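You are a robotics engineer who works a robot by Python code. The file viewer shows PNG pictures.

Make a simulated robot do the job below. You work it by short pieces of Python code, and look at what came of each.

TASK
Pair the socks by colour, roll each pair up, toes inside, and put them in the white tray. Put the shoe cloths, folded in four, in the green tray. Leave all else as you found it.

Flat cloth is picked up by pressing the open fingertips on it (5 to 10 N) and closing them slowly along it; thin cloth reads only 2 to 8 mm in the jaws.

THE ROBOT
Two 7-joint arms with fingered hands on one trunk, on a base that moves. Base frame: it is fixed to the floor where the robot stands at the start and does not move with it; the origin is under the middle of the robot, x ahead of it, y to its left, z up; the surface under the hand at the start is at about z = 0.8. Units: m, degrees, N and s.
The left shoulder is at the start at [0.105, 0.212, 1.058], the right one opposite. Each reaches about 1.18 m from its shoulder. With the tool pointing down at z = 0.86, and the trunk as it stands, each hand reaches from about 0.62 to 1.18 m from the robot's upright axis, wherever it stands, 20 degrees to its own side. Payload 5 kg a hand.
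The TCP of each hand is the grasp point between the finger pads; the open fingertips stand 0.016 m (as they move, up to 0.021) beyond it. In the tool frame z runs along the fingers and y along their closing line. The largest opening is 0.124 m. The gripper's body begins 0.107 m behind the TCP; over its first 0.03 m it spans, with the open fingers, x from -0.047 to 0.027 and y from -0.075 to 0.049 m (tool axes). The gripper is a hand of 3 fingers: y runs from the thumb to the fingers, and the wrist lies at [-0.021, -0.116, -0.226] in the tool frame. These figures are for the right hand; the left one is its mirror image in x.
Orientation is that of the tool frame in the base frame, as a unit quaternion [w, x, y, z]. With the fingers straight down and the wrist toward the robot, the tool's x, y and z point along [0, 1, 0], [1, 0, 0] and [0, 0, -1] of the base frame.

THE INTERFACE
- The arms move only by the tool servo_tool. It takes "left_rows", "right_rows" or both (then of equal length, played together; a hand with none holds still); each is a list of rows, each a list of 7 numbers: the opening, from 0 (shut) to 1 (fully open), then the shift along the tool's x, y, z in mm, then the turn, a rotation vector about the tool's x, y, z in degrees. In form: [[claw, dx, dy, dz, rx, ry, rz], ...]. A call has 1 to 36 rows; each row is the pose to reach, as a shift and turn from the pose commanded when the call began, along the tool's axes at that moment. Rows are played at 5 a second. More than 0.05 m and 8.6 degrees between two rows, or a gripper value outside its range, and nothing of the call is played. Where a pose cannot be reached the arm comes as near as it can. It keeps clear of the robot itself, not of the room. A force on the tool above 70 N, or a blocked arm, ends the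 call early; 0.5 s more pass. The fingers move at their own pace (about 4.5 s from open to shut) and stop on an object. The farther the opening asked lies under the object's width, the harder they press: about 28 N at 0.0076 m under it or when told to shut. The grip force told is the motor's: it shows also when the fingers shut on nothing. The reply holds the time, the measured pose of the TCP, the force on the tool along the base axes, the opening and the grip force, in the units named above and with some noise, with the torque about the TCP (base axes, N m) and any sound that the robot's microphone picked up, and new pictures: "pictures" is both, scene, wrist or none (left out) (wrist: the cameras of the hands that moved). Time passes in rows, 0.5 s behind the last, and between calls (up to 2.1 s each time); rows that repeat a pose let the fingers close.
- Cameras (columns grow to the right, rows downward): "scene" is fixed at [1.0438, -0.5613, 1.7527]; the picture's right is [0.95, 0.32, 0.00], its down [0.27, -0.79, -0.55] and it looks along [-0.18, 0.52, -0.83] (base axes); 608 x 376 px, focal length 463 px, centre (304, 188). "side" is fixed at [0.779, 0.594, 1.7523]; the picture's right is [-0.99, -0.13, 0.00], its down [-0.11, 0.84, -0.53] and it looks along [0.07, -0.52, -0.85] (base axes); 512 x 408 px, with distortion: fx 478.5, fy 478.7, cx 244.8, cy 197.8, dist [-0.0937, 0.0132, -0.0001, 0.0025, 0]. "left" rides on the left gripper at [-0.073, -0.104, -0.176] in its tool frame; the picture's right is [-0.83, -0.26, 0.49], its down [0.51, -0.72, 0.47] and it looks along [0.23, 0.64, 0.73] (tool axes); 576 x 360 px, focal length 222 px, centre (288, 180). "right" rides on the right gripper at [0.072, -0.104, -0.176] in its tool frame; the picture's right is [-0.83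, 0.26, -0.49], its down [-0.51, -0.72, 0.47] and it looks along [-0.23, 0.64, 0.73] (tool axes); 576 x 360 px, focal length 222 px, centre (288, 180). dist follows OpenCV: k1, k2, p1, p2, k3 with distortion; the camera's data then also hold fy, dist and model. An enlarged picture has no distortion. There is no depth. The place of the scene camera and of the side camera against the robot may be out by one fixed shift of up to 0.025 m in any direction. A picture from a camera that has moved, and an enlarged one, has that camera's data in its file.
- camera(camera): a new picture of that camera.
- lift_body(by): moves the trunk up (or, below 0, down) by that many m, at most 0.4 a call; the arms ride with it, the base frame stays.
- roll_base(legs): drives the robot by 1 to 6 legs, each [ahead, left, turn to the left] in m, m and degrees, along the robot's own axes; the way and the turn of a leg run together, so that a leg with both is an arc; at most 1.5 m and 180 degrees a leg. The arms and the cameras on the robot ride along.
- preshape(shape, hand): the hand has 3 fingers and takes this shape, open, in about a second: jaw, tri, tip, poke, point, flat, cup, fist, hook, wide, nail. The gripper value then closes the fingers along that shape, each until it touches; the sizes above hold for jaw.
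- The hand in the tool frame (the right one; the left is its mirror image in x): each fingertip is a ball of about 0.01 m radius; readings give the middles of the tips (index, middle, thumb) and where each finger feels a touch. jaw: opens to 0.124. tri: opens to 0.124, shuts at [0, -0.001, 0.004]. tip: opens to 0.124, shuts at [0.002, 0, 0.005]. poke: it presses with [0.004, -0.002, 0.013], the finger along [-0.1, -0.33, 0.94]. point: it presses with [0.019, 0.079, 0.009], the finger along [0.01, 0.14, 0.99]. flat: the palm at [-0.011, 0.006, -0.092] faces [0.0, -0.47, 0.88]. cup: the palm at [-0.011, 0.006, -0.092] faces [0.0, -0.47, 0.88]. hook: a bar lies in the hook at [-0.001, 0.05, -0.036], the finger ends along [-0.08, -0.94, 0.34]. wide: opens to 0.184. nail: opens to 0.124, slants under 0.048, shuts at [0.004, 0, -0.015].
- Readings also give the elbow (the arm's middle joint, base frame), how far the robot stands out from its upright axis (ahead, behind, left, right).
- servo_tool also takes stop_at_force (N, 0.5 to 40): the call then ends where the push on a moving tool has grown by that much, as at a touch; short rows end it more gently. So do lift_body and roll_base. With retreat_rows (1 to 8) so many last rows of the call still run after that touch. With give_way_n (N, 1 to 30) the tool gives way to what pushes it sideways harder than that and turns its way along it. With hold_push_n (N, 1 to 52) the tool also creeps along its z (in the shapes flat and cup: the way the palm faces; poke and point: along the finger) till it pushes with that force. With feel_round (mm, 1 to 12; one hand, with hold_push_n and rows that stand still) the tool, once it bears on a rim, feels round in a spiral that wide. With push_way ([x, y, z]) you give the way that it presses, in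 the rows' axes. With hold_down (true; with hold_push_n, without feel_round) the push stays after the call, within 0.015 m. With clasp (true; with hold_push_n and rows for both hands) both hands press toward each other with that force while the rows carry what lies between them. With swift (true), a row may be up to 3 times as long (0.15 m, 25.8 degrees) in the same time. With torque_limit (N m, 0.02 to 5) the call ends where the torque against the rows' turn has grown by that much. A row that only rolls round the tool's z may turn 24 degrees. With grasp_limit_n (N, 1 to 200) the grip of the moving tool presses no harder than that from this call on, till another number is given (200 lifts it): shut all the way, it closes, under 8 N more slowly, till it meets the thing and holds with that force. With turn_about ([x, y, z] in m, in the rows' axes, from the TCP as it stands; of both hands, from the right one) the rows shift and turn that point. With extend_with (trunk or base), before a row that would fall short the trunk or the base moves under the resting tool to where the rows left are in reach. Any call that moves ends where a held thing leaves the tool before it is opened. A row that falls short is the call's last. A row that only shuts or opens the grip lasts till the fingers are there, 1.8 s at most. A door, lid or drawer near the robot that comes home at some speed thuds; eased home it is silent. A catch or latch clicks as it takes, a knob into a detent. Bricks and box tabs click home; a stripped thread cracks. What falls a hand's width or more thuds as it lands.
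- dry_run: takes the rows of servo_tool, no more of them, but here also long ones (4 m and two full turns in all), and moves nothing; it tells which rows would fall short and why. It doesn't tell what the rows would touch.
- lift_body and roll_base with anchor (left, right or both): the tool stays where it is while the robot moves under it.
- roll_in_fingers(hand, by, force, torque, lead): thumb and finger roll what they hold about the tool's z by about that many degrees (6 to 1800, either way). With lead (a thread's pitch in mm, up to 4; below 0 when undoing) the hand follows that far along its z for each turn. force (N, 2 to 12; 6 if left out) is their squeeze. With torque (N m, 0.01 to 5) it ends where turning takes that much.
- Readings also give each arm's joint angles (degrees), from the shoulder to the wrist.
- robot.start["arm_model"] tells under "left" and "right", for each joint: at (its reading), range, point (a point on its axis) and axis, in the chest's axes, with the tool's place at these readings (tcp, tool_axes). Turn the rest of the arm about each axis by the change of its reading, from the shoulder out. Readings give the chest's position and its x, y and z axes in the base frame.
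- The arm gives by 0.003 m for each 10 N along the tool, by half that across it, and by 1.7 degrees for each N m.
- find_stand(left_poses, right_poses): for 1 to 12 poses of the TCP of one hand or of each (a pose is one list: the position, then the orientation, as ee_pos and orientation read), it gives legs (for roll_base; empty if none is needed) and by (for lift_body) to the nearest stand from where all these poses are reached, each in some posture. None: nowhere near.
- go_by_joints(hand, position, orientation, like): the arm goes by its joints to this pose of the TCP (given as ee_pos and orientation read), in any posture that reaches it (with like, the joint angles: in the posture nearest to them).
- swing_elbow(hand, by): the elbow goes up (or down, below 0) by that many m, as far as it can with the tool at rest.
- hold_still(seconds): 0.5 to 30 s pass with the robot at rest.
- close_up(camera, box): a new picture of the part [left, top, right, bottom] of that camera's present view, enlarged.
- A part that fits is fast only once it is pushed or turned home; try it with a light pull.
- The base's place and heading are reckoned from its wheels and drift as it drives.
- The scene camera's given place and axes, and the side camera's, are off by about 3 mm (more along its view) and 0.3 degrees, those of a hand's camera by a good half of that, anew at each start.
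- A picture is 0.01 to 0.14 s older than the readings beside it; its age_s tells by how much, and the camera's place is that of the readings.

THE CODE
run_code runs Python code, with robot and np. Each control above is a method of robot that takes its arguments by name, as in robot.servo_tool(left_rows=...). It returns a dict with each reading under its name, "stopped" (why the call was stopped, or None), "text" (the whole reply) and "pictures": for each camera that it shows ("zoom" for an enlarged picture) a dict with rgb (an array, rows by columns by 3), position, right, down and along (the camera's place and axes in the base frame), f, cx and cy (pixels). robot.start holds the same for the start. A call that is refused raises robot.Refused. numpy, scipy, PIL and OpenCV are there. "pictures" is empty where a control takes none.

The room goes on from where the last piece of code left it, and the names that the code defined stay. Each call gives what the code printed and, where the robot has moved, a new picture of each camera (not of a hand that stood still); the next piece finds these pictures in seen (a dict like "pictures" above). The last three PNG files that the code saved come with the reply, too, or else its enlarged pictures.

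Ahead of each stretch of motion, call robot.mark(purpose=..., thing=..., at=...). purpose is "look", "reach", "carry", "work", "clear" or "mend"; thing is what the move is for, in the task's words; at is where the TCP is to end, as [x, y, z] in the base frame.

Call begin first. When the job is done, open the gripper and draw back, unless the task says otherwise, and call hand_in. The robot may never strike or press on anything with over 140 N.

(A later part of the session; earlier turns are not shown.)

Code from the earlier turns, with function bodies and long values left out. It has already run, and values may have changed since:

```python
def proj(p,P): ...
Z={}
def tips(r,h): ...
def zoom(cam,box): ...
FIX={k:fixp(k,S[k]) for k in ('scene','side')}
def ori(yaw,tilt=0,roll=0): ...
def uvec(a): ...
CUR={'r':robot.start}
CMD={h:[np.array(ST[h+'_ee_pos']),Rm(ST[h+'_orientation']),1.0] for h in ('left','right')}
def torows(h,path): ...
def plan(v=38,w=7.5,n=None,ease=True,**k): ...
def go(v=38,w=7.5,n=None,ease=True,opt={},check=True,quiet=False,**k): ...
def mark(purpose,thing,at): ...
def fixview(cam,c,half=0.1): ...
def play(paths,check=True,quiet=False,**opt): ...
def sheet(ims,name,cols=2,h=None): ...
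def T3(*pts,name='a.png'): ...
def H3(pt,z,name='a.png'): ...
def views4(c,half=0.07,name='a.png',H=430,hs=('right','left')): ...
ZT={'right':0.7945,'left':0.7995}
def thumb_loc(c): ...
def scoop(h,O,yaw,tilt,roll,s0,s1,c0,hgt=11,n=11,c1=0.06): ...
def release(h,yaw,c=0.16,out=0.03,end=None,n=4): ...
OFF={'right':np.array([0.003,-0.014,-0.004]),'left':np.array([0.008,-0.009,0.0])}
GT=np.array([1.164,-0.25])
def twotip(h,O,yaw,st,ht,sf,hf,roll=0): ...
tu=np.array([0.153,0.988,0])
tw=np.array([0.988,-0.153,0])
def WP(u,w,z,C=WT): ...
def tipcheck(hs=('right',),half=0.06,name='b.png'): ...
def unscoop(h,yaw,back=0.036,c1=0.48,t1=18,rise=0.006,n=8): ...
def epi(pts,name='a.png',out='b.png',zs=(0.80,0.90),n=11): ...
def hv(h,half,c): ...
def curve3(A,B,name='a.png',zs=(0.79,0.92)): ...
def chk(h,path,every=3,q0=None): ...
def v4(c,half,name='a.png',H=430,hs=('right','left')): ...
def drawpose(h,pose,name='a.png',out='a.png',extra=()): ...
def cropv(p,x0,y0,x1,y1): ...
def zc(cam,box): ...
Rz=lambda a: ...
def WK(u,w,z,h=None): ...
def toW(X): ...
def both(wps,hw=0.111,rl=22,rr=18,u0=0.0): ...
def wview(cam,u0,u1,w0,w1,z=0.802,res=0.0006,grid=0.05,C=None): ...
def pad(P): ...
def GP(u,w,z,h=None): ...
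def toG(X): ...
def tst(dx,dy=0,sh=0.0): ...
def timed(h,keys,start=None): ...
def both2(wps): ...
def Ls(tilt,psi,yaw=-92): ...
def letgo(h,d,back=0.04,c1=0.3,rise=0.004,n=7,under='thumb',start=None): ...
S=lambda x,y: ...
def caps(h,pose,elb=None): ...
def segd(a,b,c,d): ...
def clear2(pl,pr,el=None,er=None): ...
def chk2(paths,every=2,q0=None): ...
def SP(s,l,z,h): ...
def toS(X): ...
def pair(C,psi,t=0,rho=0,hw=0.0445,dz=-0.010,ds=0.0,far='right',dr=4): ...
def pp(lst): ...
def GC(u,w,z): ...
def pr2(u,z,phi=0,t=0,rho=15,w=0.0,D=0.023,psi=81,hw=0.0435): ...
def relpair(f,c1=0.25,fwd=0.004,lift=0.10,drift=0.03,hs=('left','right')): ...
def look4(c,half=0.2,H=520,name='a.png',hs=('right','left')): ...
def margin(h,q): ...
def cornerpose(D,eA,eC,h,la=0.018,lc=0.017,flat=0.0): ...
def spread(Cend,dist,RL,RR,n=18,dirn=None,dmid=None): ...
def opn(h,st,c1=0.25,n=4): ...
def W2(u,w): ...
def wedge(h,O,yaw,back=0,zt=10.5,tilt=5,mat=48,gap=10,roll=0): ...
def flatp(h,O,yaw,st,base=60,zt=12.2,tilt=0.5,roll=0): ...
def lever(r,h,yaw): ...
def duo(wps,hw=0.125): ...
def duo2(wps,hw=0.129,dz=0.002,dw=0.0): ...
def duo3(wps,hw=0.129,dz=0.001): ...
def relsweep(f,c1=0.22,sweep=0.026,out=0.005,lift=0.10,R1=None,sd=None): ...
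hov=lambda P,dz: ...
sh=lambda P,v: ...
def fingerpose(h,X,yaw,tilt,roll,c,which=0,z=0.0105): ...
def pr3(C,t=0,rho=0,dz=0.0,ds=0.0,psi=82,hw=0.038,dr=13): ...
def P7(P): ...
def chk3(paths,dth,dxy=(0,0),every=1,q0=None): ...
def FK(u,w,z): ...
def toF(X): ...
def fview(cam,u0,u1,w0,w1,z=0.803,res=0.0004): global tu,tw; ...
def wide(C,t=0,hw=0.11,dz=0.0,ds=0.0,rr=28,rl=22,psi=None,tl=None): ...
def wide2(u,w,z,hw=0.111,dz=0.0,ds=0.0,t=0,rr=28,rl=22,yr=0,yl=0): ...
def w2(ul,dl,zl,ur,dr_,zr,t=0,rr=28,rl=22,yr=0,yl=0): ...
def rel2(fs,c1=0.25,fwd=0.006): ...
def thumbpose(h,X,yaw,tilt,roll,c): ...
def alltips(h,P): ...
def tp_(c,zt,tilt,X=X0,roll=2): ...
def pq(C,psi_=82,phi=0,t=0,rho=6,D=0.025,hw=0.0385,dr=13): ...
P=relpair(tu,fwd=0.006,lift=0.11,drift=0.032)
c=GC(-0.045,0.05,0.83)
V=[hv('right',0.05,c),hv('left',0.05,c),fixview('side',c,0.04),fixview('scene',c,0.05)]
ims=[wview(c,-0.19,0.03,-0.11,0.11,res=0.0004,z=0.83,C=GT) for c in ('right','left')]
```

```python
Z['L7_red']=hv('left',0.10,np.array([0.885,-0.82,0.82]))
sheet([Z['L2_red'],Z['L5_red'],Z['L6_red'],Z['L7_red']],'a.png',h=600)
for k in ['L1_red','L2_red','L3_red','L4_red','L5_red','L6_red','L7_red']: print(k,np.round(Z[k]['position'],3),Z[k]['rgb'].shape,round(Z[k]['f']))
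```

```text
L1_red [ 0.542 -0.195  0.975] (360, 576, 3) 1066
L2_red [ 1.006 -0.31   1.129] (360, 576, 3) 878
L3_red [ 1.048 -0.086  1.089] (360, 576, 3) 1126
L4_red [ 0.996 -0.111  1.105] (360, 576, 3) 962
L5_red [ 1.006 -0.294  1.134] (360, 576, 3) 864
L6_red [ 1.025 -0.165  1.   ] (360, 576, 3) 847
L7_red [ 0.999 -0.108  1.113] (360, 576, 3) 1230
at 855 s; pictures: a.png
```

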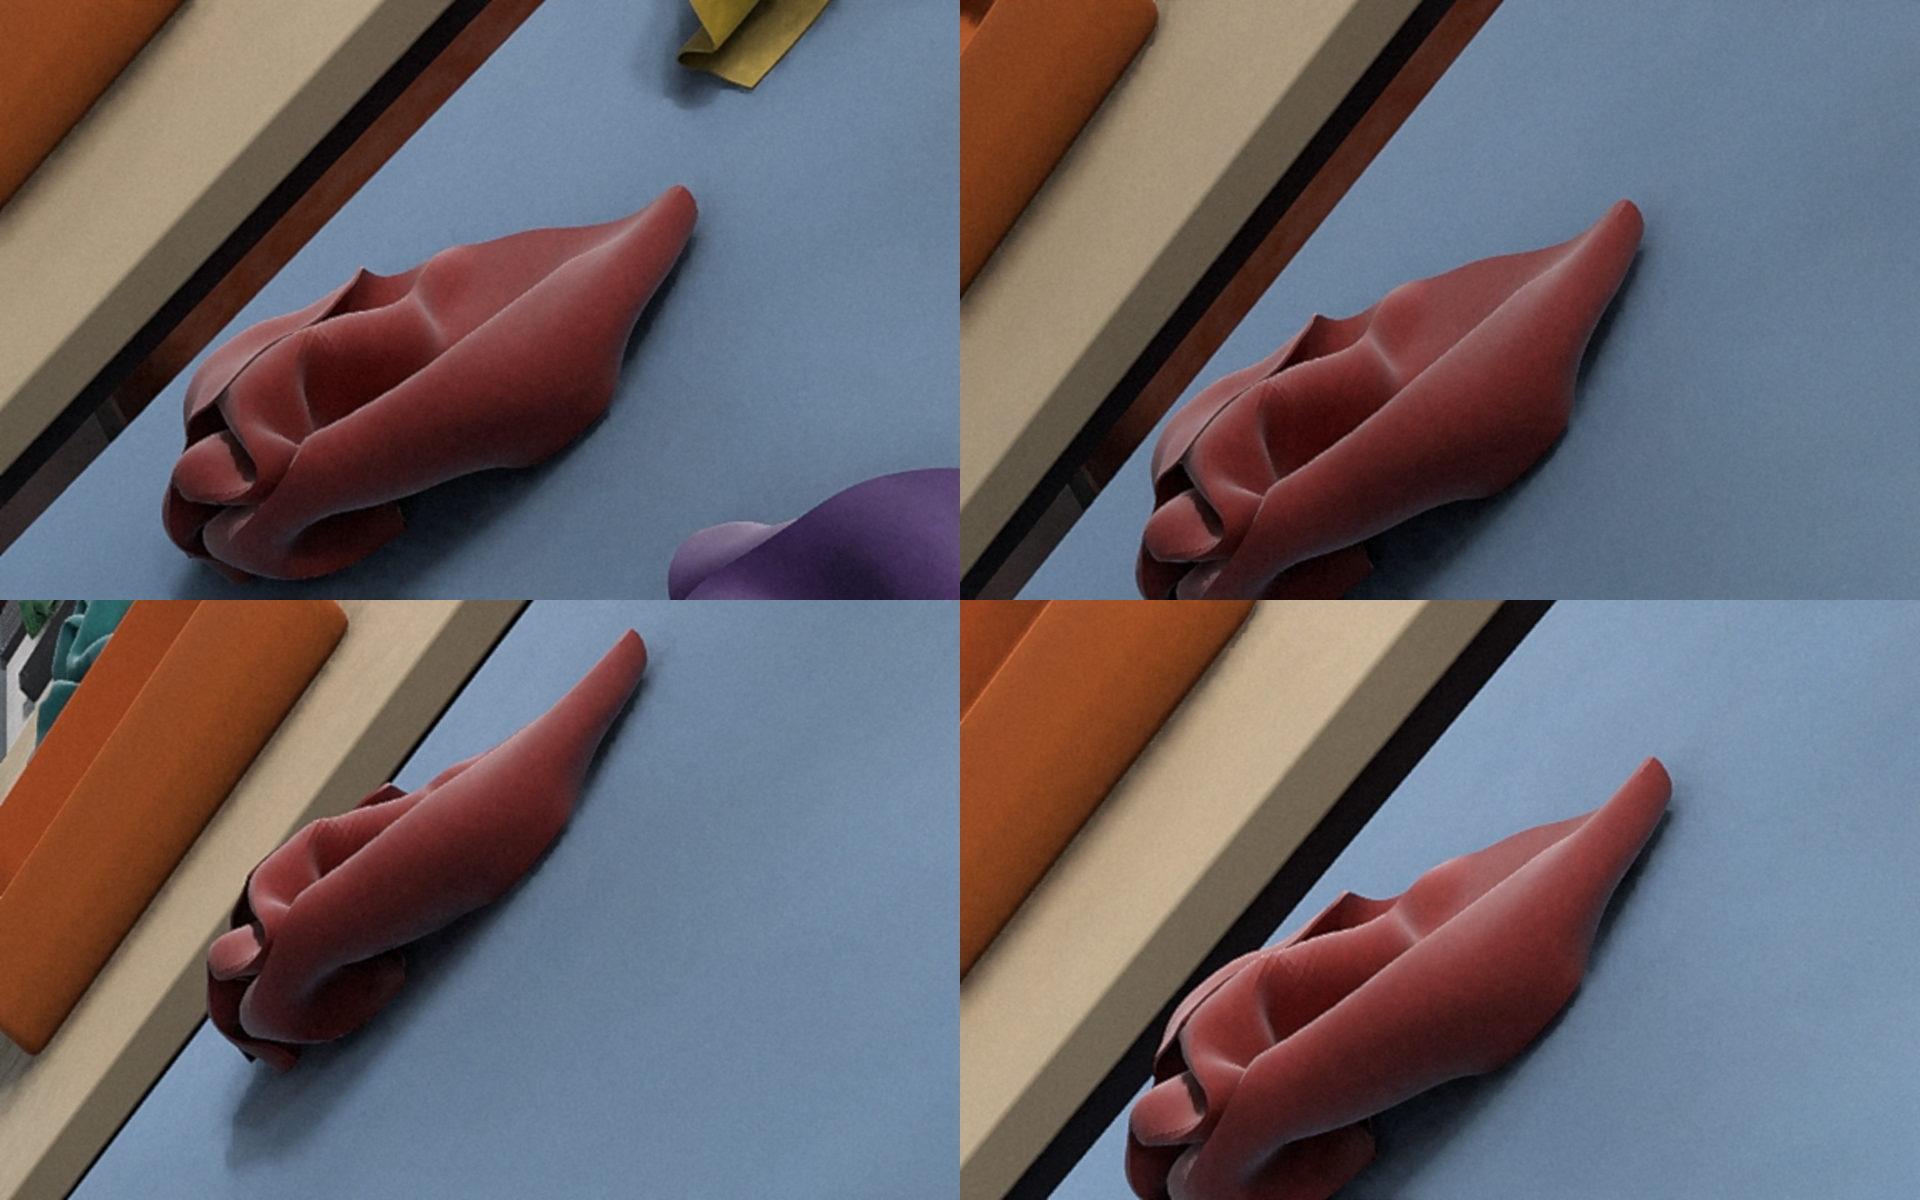

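```python
for nm,pts in [('tip',((683,186),(633,629),(1652,758))),('spike',((362,269),(386,784),(1347,893))),('belly',((612,400),(574,808),(1585,975))),('crease',((298,447),(288,908),(1246,1068))),('peak',((305,331),(318,822),(1270,953))),('low corner',((405,527),(404,985),(1377,1150))),('far',((238,582),(285,1069)))]:
    X,e=T3(*pts); print(nm,X,e)
a=hv('left',0.03,np.array([0.775,-0.80,0.82])); b=fixview('side',np.array([0.85,-0.80,0.82]),0.08)
sheet([a,b,Z['L1_red'],Z['L3_red']],'b.png',h=500)
```

```text
tip [ 0.8199 -0.7716  0.8122] [0.0008 0.0006 0.0011]
spike [ 0.8977 -0.8738  0.8249] [0.0008 0.001  0.0002]
belly [ 0.8833 -0.7326  0.8021] [0.0019 0.0013 0.0009]
crease [ 0.9684 -0.7769  0.8515] [0.0019 0.0026 0.0009]
peak [ 0.9339 -0.8322  0.8483] [0.0005 0.0009 0.0006]
low corner [ 0.9584 -0.7734  0.7991] [0.0016 0.0021 0.0012]
far [ 1.0137 -0.8281  0.8   ] [0.0004 0.0004]
at 855 s; pictures: b.png
```

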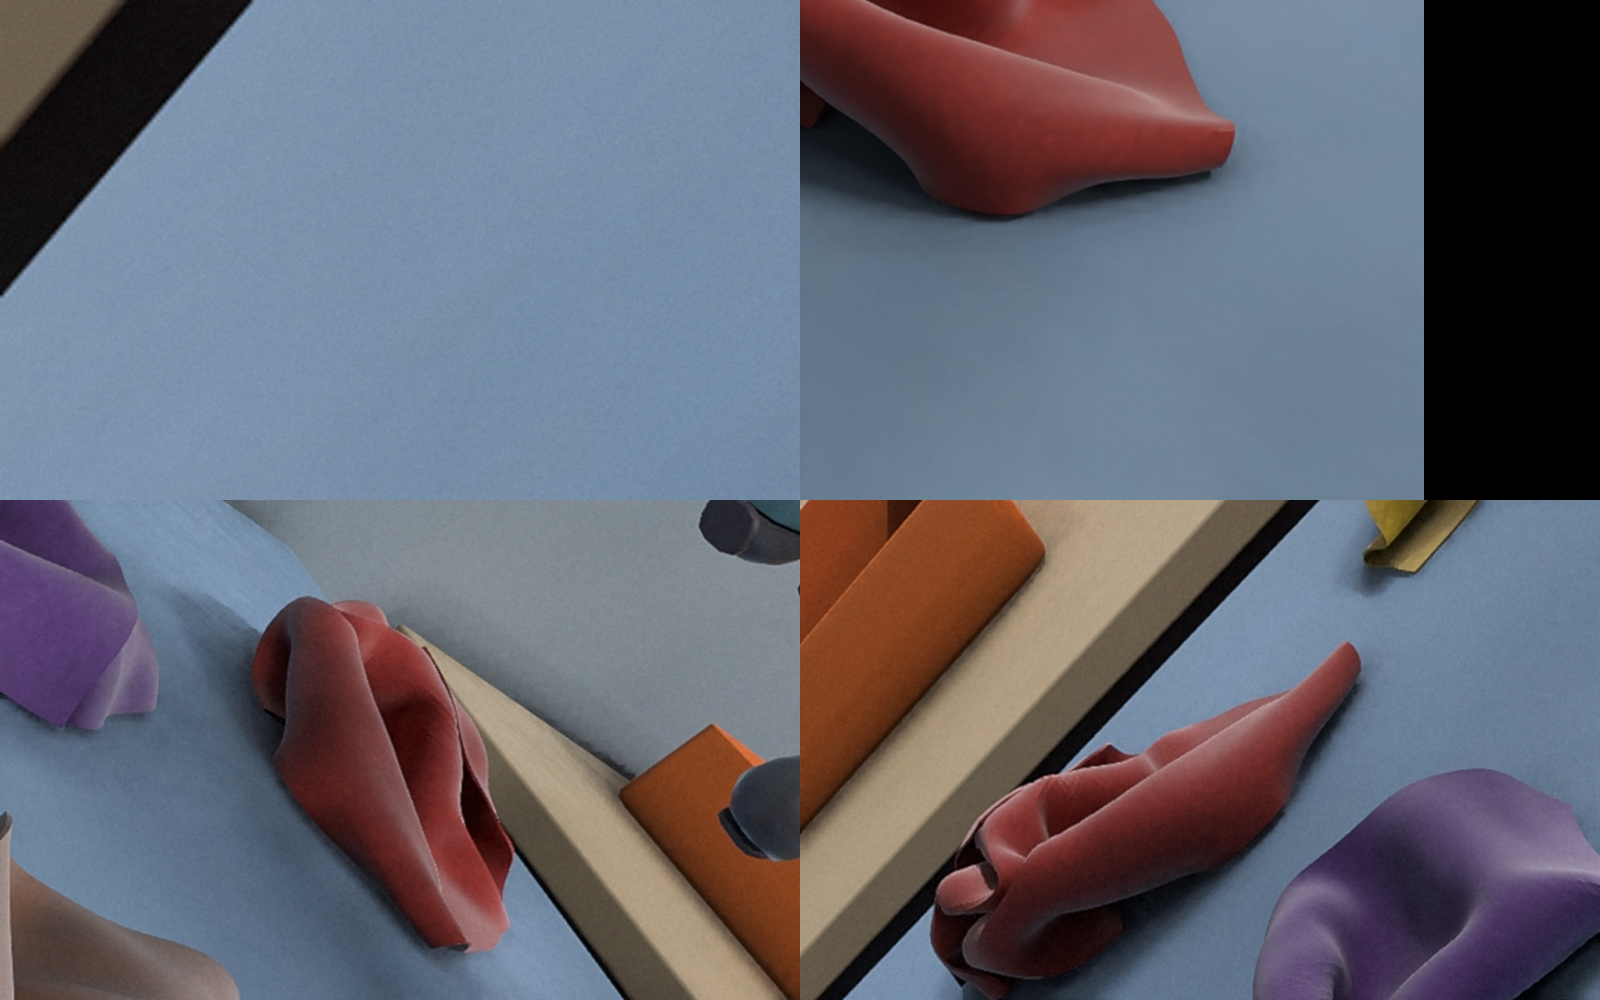

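```python
T=np.array([0.828,-0.775,0.812])
u,v,z=proj(FIX['side'],T); print(u,v)
a=zoom('side',[u-22,0,u+14,29]); b=hv('left',0.03,T+np.array([0.01,0,0]))
L1=Z['L1_red']; c=L1['rgb'][230:345,270:400]
sheet([a,b,c],'b.png',h=560)
```

```text
291.90901747279185 -8.196110693411072
at 855 s; pictures: b.png
```

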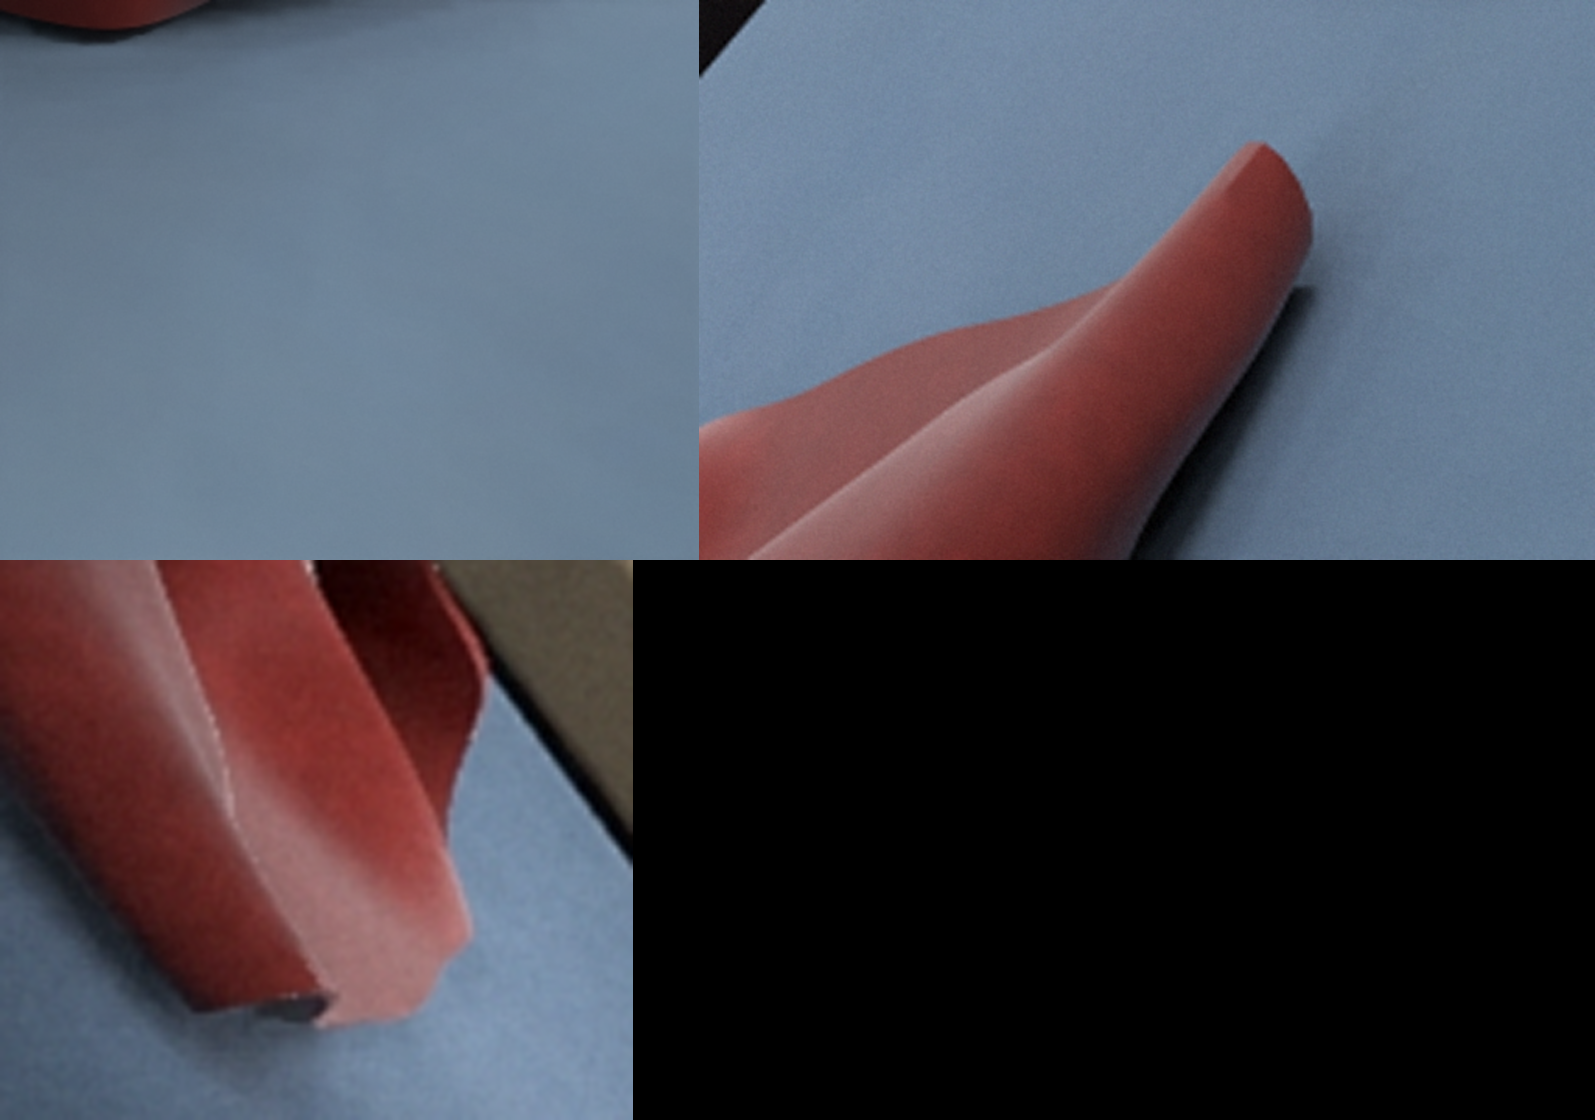

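```python
HR=(np.array([0.805,-0.768,0.885])+OFF['right'],ori(-10,18,0),0.42)
WLp=(np.array([0.92,-0.08,1.02])+OFF['left'],ori(-100,0,5),0.4)
P=plan(v=38,w=7.5,right=[(np.array([1.05,-0.43,1.0]),ori(55,2,-4),0.33),(np.array([0.88,-0.66,0.97]),ori(12,12,0),0.4),HR],left=[(np.array([1.02,-0.17,1.01]),ori(-99,3,10),0.33),WLp])
print(len(P['right'])); q=chk2(P,every=3)
print(robot.dry_run(**{h+'_rows':torows(h,p) for h,p in P.items()})['text'][:300])
print('wrist',HR[0]+HR[1]@np.array([-0.021,-0.116,-0.226]),'cam',HR[0]+HR[1]@np.array([0.072,-0.104,-0.176]))
```

```text
19
0 (np.float64(0.023), 6, 6) {'left': (0, 0, 70), 'right': (0, 0, 50)}
3 (np.float64(0.027), 5, 3) {'left': (0, 0, 75), 'right': (0, 0, 73)}
6 (np.float64(0.135), 5, 3) {'left': (0, 0, 81), 'right': (0, 0, 91)}
9 (np.float64(0.268), 5, 3) {'left': (0, 0, 87), 'right': (0, 0, 103)}
12 (np.float64(0.405), 5, 3) {'left': (0, 0, 92), 'right': (0, 0, 111)}
15 (np.float64(0.51), 3, 8) {'left': (0, 0, 97), 'right': (0, 0, 116)}
18 (np.float64(0.549), 3, 8) {'left': (0, 0, 100), 'right': (0, 0, 116)}
{'left': array([114.,  44., -75., 101., 110., -71., -47.]), 'right': array([ 115.,  104., -104.,  117.,   37.,  -27.,   56.])}
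every row is in reach
left fingertips at the last pose, as now bent (base frame): [[0.904, -0.094, 1.018], [0.927, -0.098, 1.02], [0.923, -0.039, 1.02]]
right fingertips at the last pose, as now bent (base frame): [[0.833, -0.761, 0.886], [0.828, -0.785, 0.886], [0.778, -0.76, 0.87]]
wrist [ 0.62193003 -0.75439644  1.0610928 ] cam [ 0.66453472 -0.66747412  1.01724818]
at 855 s; pictures: scene, side
```

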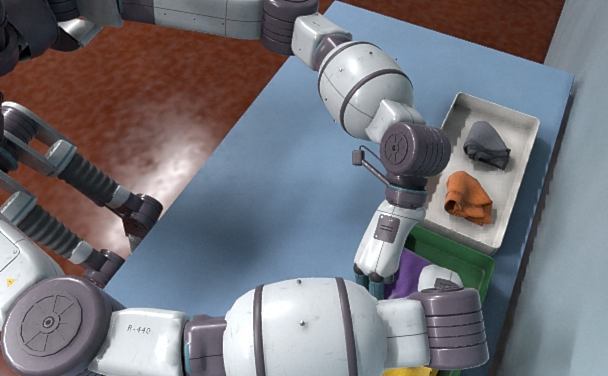

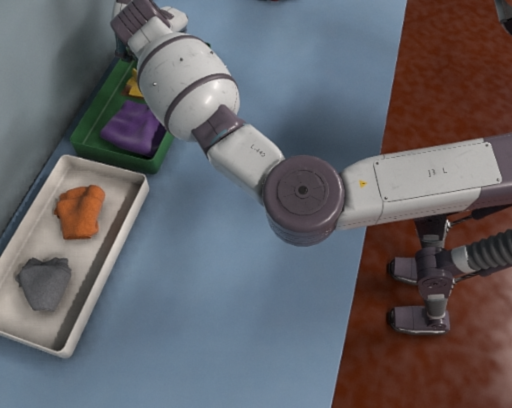

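```python
mark('reach','red shoe cloth',HR[0])
r=play(P,check=False)
T=np.array([0.85,-0.78,0.81])
V=[hv('right',0.055,T),hv('right',0.12,np.array([0.9,-0.8,0.82])),fixview('side',GC(-0.07,0,0.83),0.1),fixview('scene',GC(-0.07,0,0.83),0.1)]
sheet(V,'a.png',h=540)
```

```text
t 859.7 stopped: None
  right [0.8032, -0.7653, 0.882] w 0.0496 gf 0.1 F [-0.2, -0.1, -0.1] q [115.3, 104.4, -104.3, 116.8, 37.4, -26.8, 55.6] elb [0.2043, -0.815, 1.1971]
  left [0.916, -0.0678, 1.0237] w 0.048 gf 0.0 F [0.5, -0.1, -0.1] q [114.0, 44.3, -75.4, 100.8, 110.1, -71.1, -47.2] elb [0.6651, 0.3859, 1.1681]
   left joints allow a turn about the tool's z of: [140.0, -220.0] | right joints allow a turn about the tool's z of: [130.0, -10.0]
at 860 s; pictures: scene, right, left, side, a.png
```

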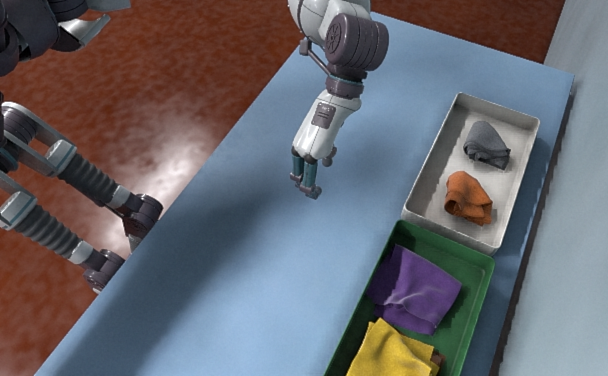

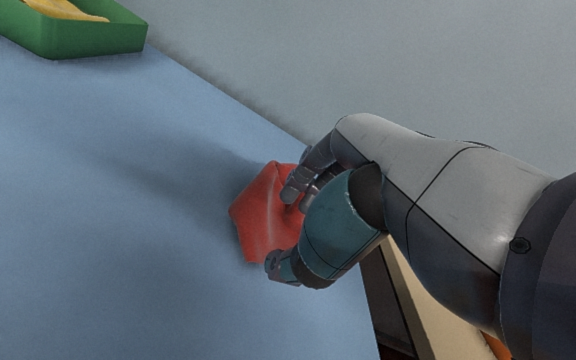

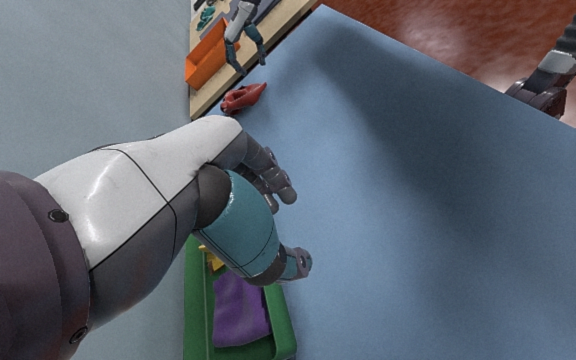

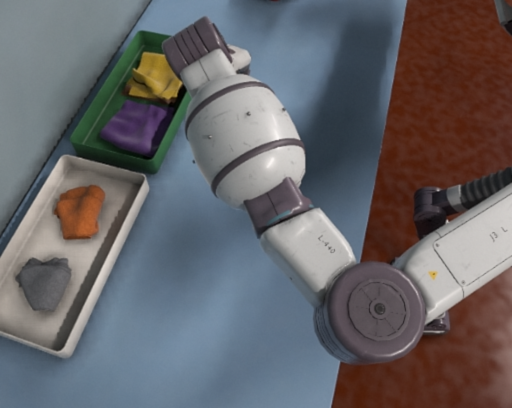

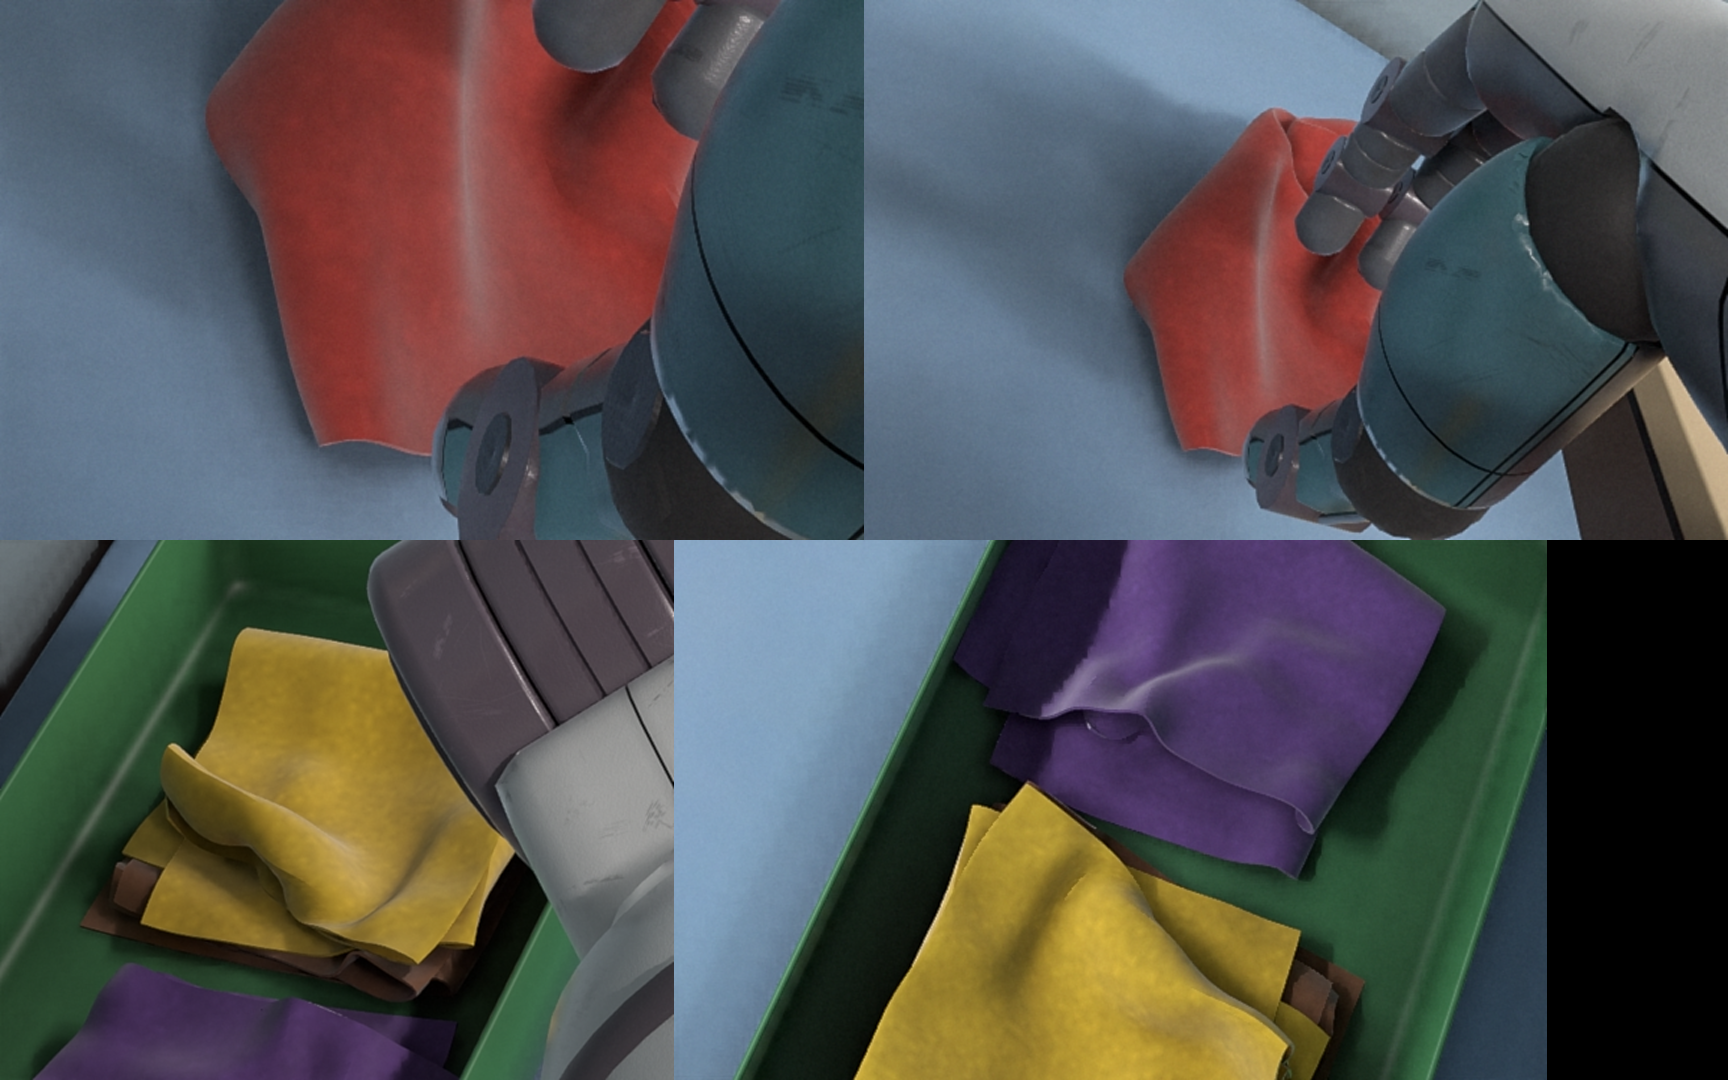

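```python
K=H3((320,446),0.803); print(K)
V=[hv('right',0.022,K+np.array([0.005,-0.004,0])),hv('right',0.035,np.array([0.87,-0.74,0.805])),hv('left',0.035,np.array([0.84,-0.76,0.81])),fixview('side',np.array([0.85,-0.80,0.82]),0.08)]
sheet(V,'b.png',h=540)
```

```text
[ 0.8094 -0.7625  0.803 ]
at 860 s; pictures: b.png
```

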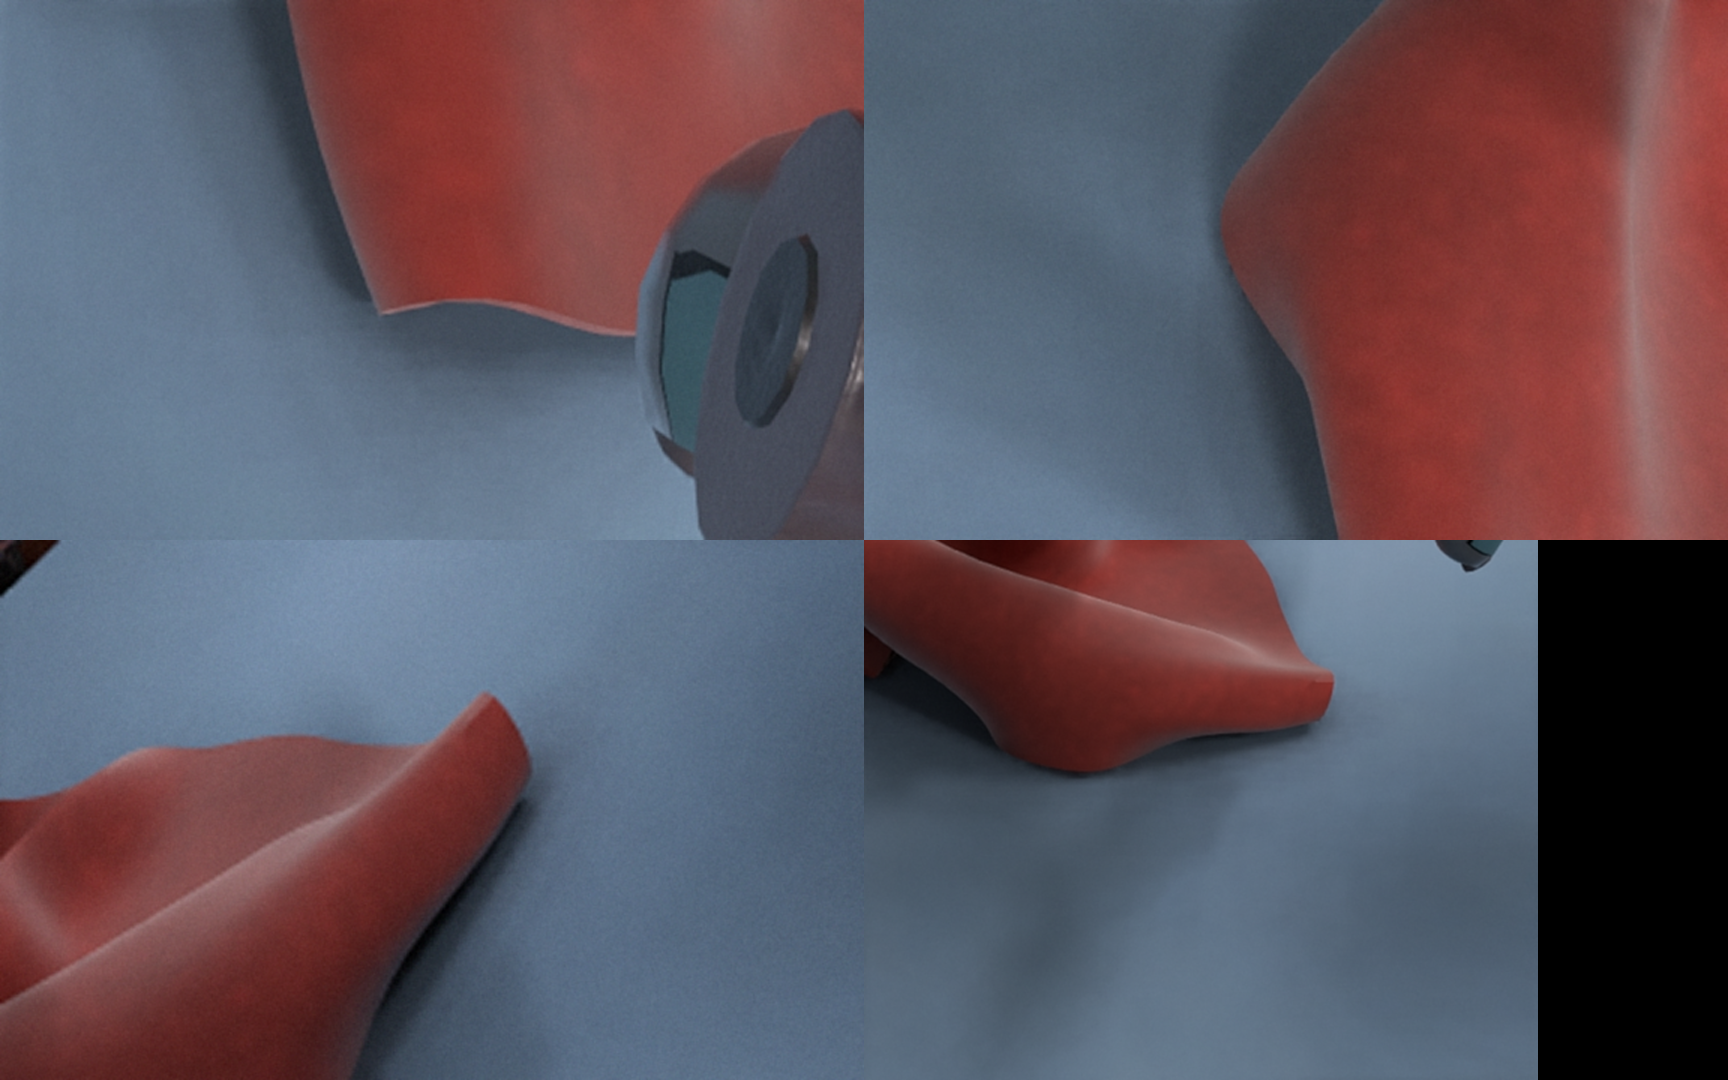

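```python
Lp=[(515,800),(530,770),(526,745),(512,715),(495,695),(485,692),(465,710),(430,742),(370,742),(300,735),(210,749)]
Sp=[(1310,724),(1323,717),(1331,700),(1334,682),(1330,674),(1300,663),(1285,630),(1272,585),(1250,543)]
A=[(382,313),(425,304),(470,300),(520,305),(570,319),(630,333)]
print('left'); curve3(A,Lp,name='b.png',zs=(0.79,0.84))
print('side'); curve3(A,Sp,name='b.png',zs=(0.79,0.84))
print('ridge'); curve3([(750,40)],[(1332,675),(1270,655),(1200,628),(1100,598),(1000,568)],name='b.png',zs=(0.79,0.86))
curve3([(1638,450),(1632,250),(1650,50)],[(1332,675),(1270,655),(1200,628),(1100,598),(1000,568),(925,541)],name='b.png',zs=(0.79,0.87))
print('belly',T3((1222,222),(1085,772),name='b.png'))
print(tips(CUR['r'],'right')-OFF['right'])
```

```text
left
(382, 313) [([0.816, -0.767, 0.792], 70.3)]
(425, 304) [([0.818, -0.771, 0.793], 53.4)]
(470, 300) [([0.82, -0.775, 0.792], 37.6)]
(520, 305) [([0.821, -0.78, 0.792], 23.5)]
(570, 319) [([0.822, -0.785, 0.79], 12.8)]
(630, 333) [([0.823, -0.792, 0.79], 0.4)]
side
(382, 313) [([0.808, -0.762, 0.805], 2.8)]
(425, 304) [([0.813, -0.767, 0.8], 4.2), ([0.807, -0.763, 0.809], 0.2)]
(470, 300) [([0.806, -0.766, 0.812], 0.1)]
(520, 305) [([0.806, -0.769, 0.813], 0.5)]
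(570, 319) [([0.808, -0.775, 0.811], 0.7)]
(630, 333) [([0.811, -0.782, 0.807], 0.4)]
ridge
(750, 40) [([0.841, -0.792, 0.809], 1.1)]
(1638, 450) [([0.849, -0.784, 0.817], 0.9)]
(1632, 250) [([0.873, -0.777, 0.827], 0.7)]
(1650, 50) [([0.903, -0.774, 0.836], 1.0)]
belly (array([ 0.8767, -0.7301,  0.8024]), array([0.0006, 0.0006]))
[[ 0.84062784 -0.7655762   0.8908266 ]
 [ 0.83618337 -0.79028192  0.89120612]
 [ 0.77176418 -0.76351552  0.87111315]]
at 860 s; pictures: none, as the robot has not moved
```

```python
O=np.array([0.806,-0.769]); yw=-10
a=twotip('right',O,yw,-19,26,45,46); b=twotip('right',O,yw,-18,11.5,45,21); c_=twotip('right',O,yw,-18,11,45,15)
print(a[2],b[2],c_[2])
mark('reach','red shoe cloth',c_[0])
r=go(v=14,right=[a,b,c_])
tp=tips(r,'right'); print(tp[:,2]-ZT['right'], tp-OFF['right'])
c=np.r_[O,0.812]+uvec(yw)*0.015
V=[hv('right',0.045,c),fixview('side',np.array([0.85,-0.80,0.82]),0.08),hv('left',0.045,c+np.array([0.012,0,0]))]
sheet(V,'a.png',h=540)
```

```text
0.37138885852387776 0.34445357839743307 0.3397327129705364
t 861.7 stopped: None
  right [0.8179, -0.7672, 0.8144] w 0.0422 gf 0.1 F [1.2, -0.7, 3.9] q [109.5, 95.5, -101.2, 107.7, 57.6, -33.7, 40.4] elb [0.2779, -0.8231, 1.194]
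   right_touch: [-, -, [0.0049, -0.0346, 0.0155]] | right joints allow a turn about the tool's z of: [140.0, -10.0]
[0.01646081 0.01674984 0.01533917] [[ 0.85184582 -0.76802591  0.81396081]
 [ 0.84799501 -0.7913132   0.81424984]
 [ 0.79045352 -0.76515585  0.81283917]]
at 862 s; pictures: scene, right, side, a.png
```

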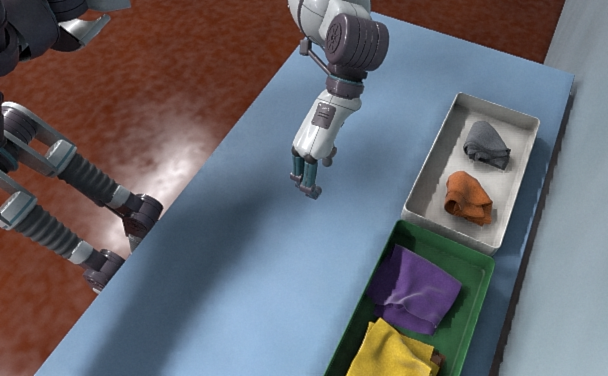

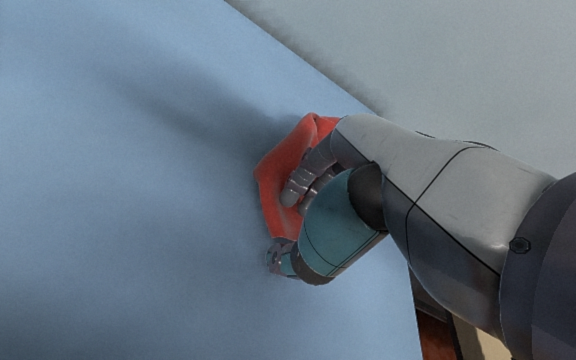

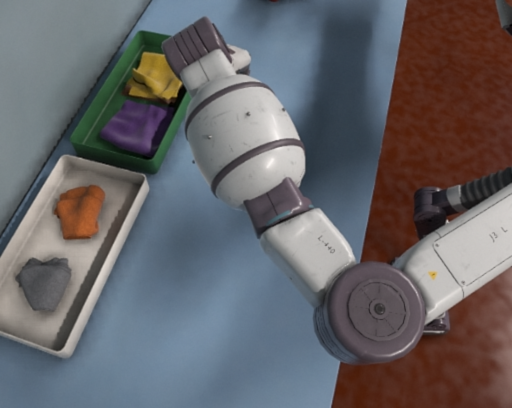

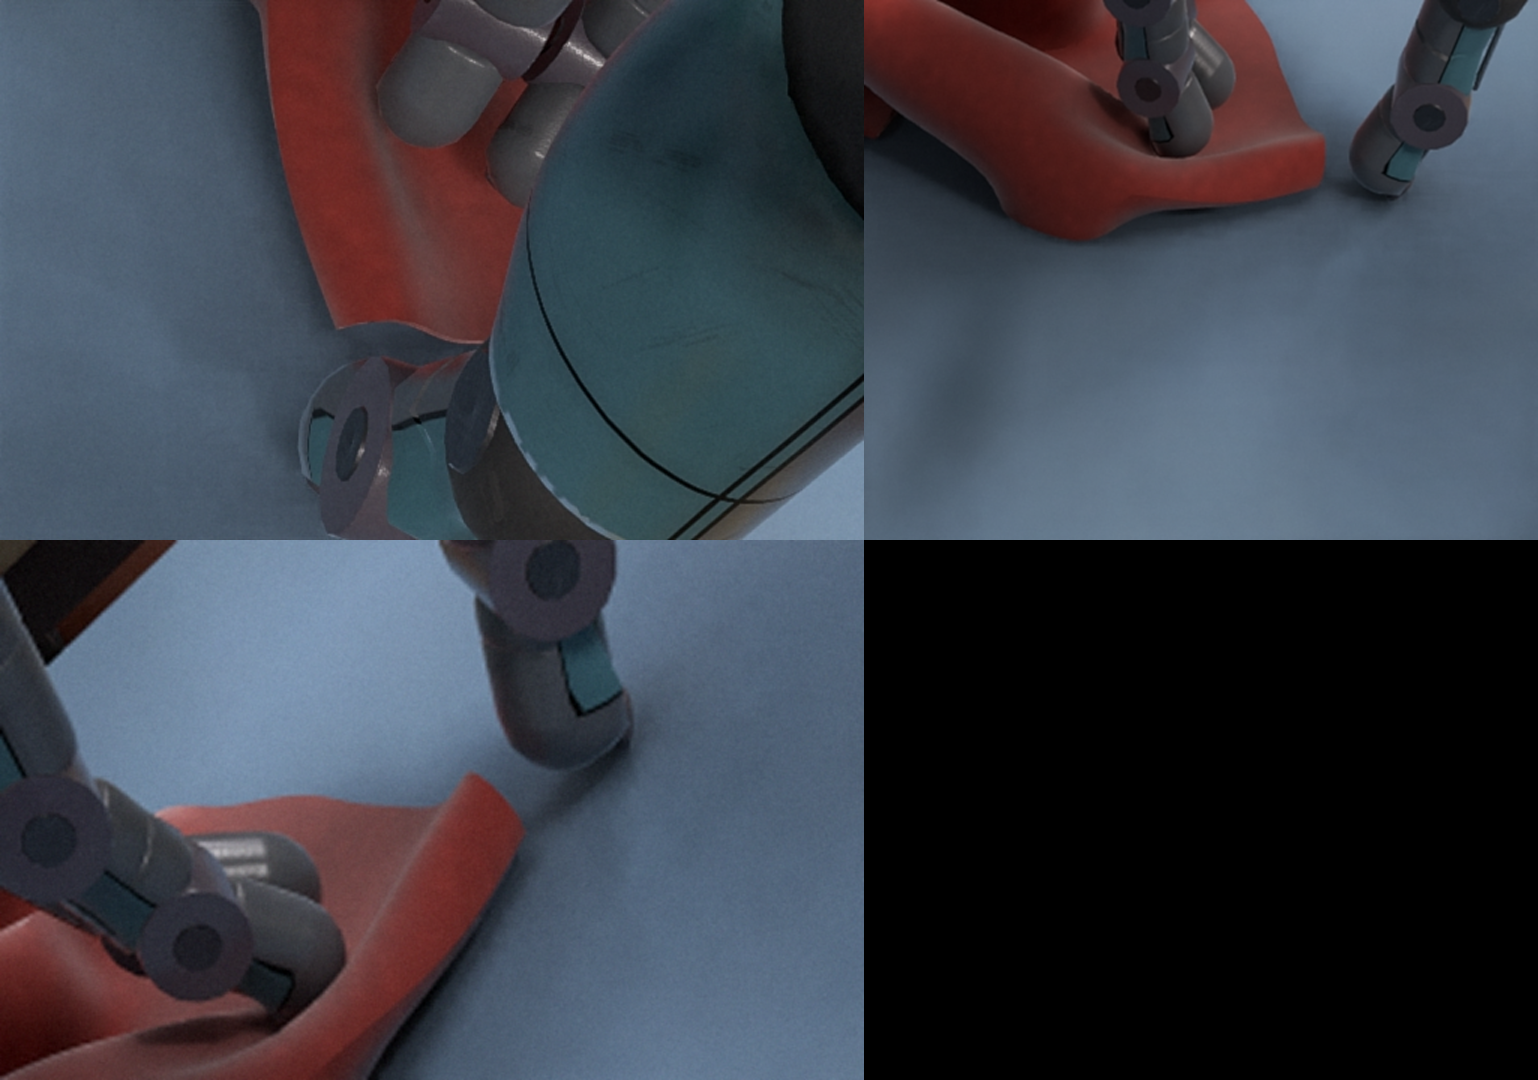

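```python
Sp=[(1300,196),(1322,188),(1325,165),(1324,142),(1313,132),(1296,105),(1280,60),(1268,25)]
curve3([(336,328),(360,322),(390,321),(415,328),(445,339),(480,342)],Sp,zs=(0.79,0.84))
print('thumb bottom',H3((1385,195),0.80),'thumb ball', T3((1378,165),(360,420)))
sheet([hv('right',0.025,np.array([0.812,-0.762,0.81])),fixview('side',np.array([0.83,-0.77,0.81]),0.04)],'b.png',h=540)
```

```text
(336, 328) [([0.81, -0.76, 0.803], 0.1), ([0.808, -0.758, 0.806], 0.4)]
(360, 322) [([0.816, -0.767, 0.796], 3.9), ([0.808, -0.76, 0.811], 0.1)]
(390, 321) [([0.809, -0.765, 0.813], 0.3)]
(415, 328) [([0.809, -0.769, 0.812], 0.5)]
(445, 339) [([0.811, -0.777, 0.809], 0.5)]
(480, 342) [([0.814, -0.785, 0.806], 0.5)]
thumb bottom [ 0.7891 -0.7646  0.8   ] thumb ball (array([ 0.7923, -0.7619,  0.8118]), array([0.0001, 0.0001]))
at 862 s; pictures: b.png
```

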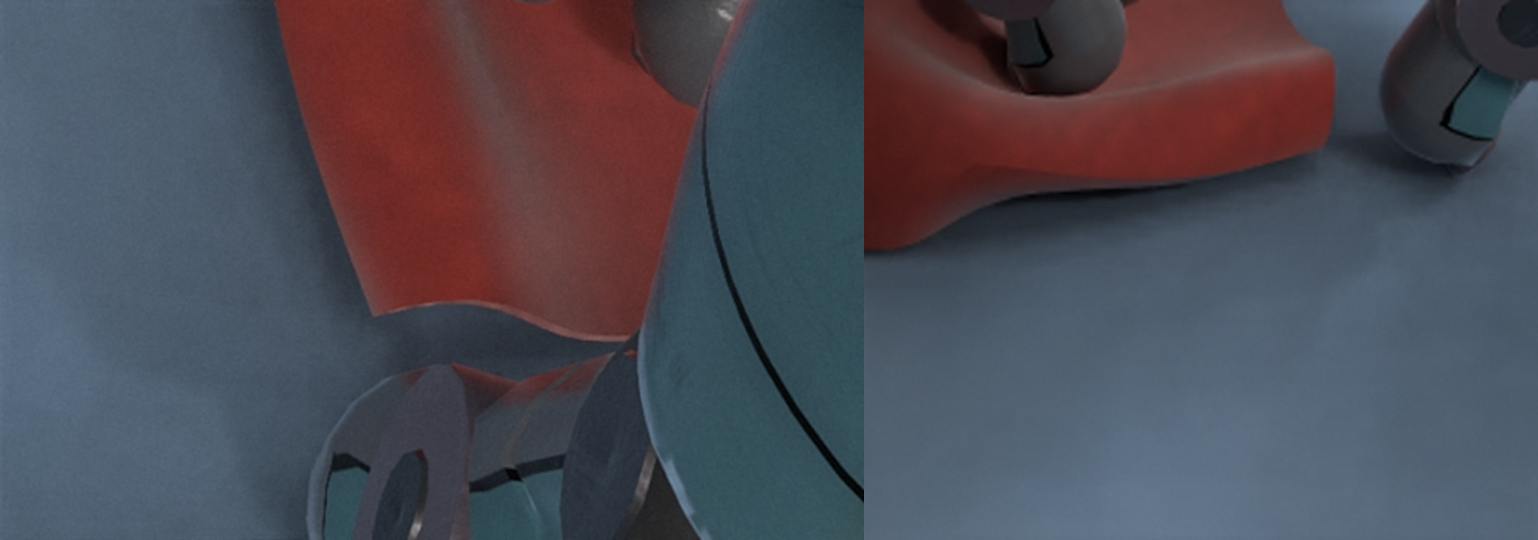

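```python
p,R,c0=CMD['right']; R2=ori(yw,0.6,0)
p2=p+R@thumb_loc(c0)-R2@thumb_loc(c0); CMD['right'][0]=p  # pivot about the thumb
d=uvec(yw); rows=[(p2,R2,c0)]*2
for c in np.linspace(c0,0,12)[1:]: rows.append((p2-d*(c0-max(c,0.05))*0.062,R2,float(c)))
rows+=[rows[-1]]
mark('work','red shoe cloth',rows[-1][0])
r=play({'right':rows},hold_push_n=6.5); print(lever(r,'right',yw), tips(r,'right')-OFF['right'])
c=np.array([0.81,-0.77,0.812])
V=[hv('right',0.045,c),fixview('side',np.array([0.83,-0.77,0.81]),0.05),hv('left',0.045,c+np.array([0.012,0,0]))]
sheet(V,'a.png',h=540)
```

```text
t 865.0 stopped: None
  right [0.8011, -0.7638, 0.8114] w 0.0056 gf 28.1 F [1.2, -1.4, 8.2] q [108.6, 96.4, -100.3, 108.9, 59.4, -35.6, 38.8] elb [0.2712, -0.8231, 1.1959]
   left_mean force: [-0.29, -0.41, 0.16] | right_mean force: [1.07, -0.68, 7.49] | right joints allow a turn about the tool's z of: [140.0, -190.0]
(16, 8.2) [[ 0.81646145 -0.7600004   0.81046462]
 [ 0.80786117 -0.7828603   0.81218231]
 [ 0.79722403 -0.76506393  0.81376045]]
at 865 s; pictures: scene, right, side, a.png
```

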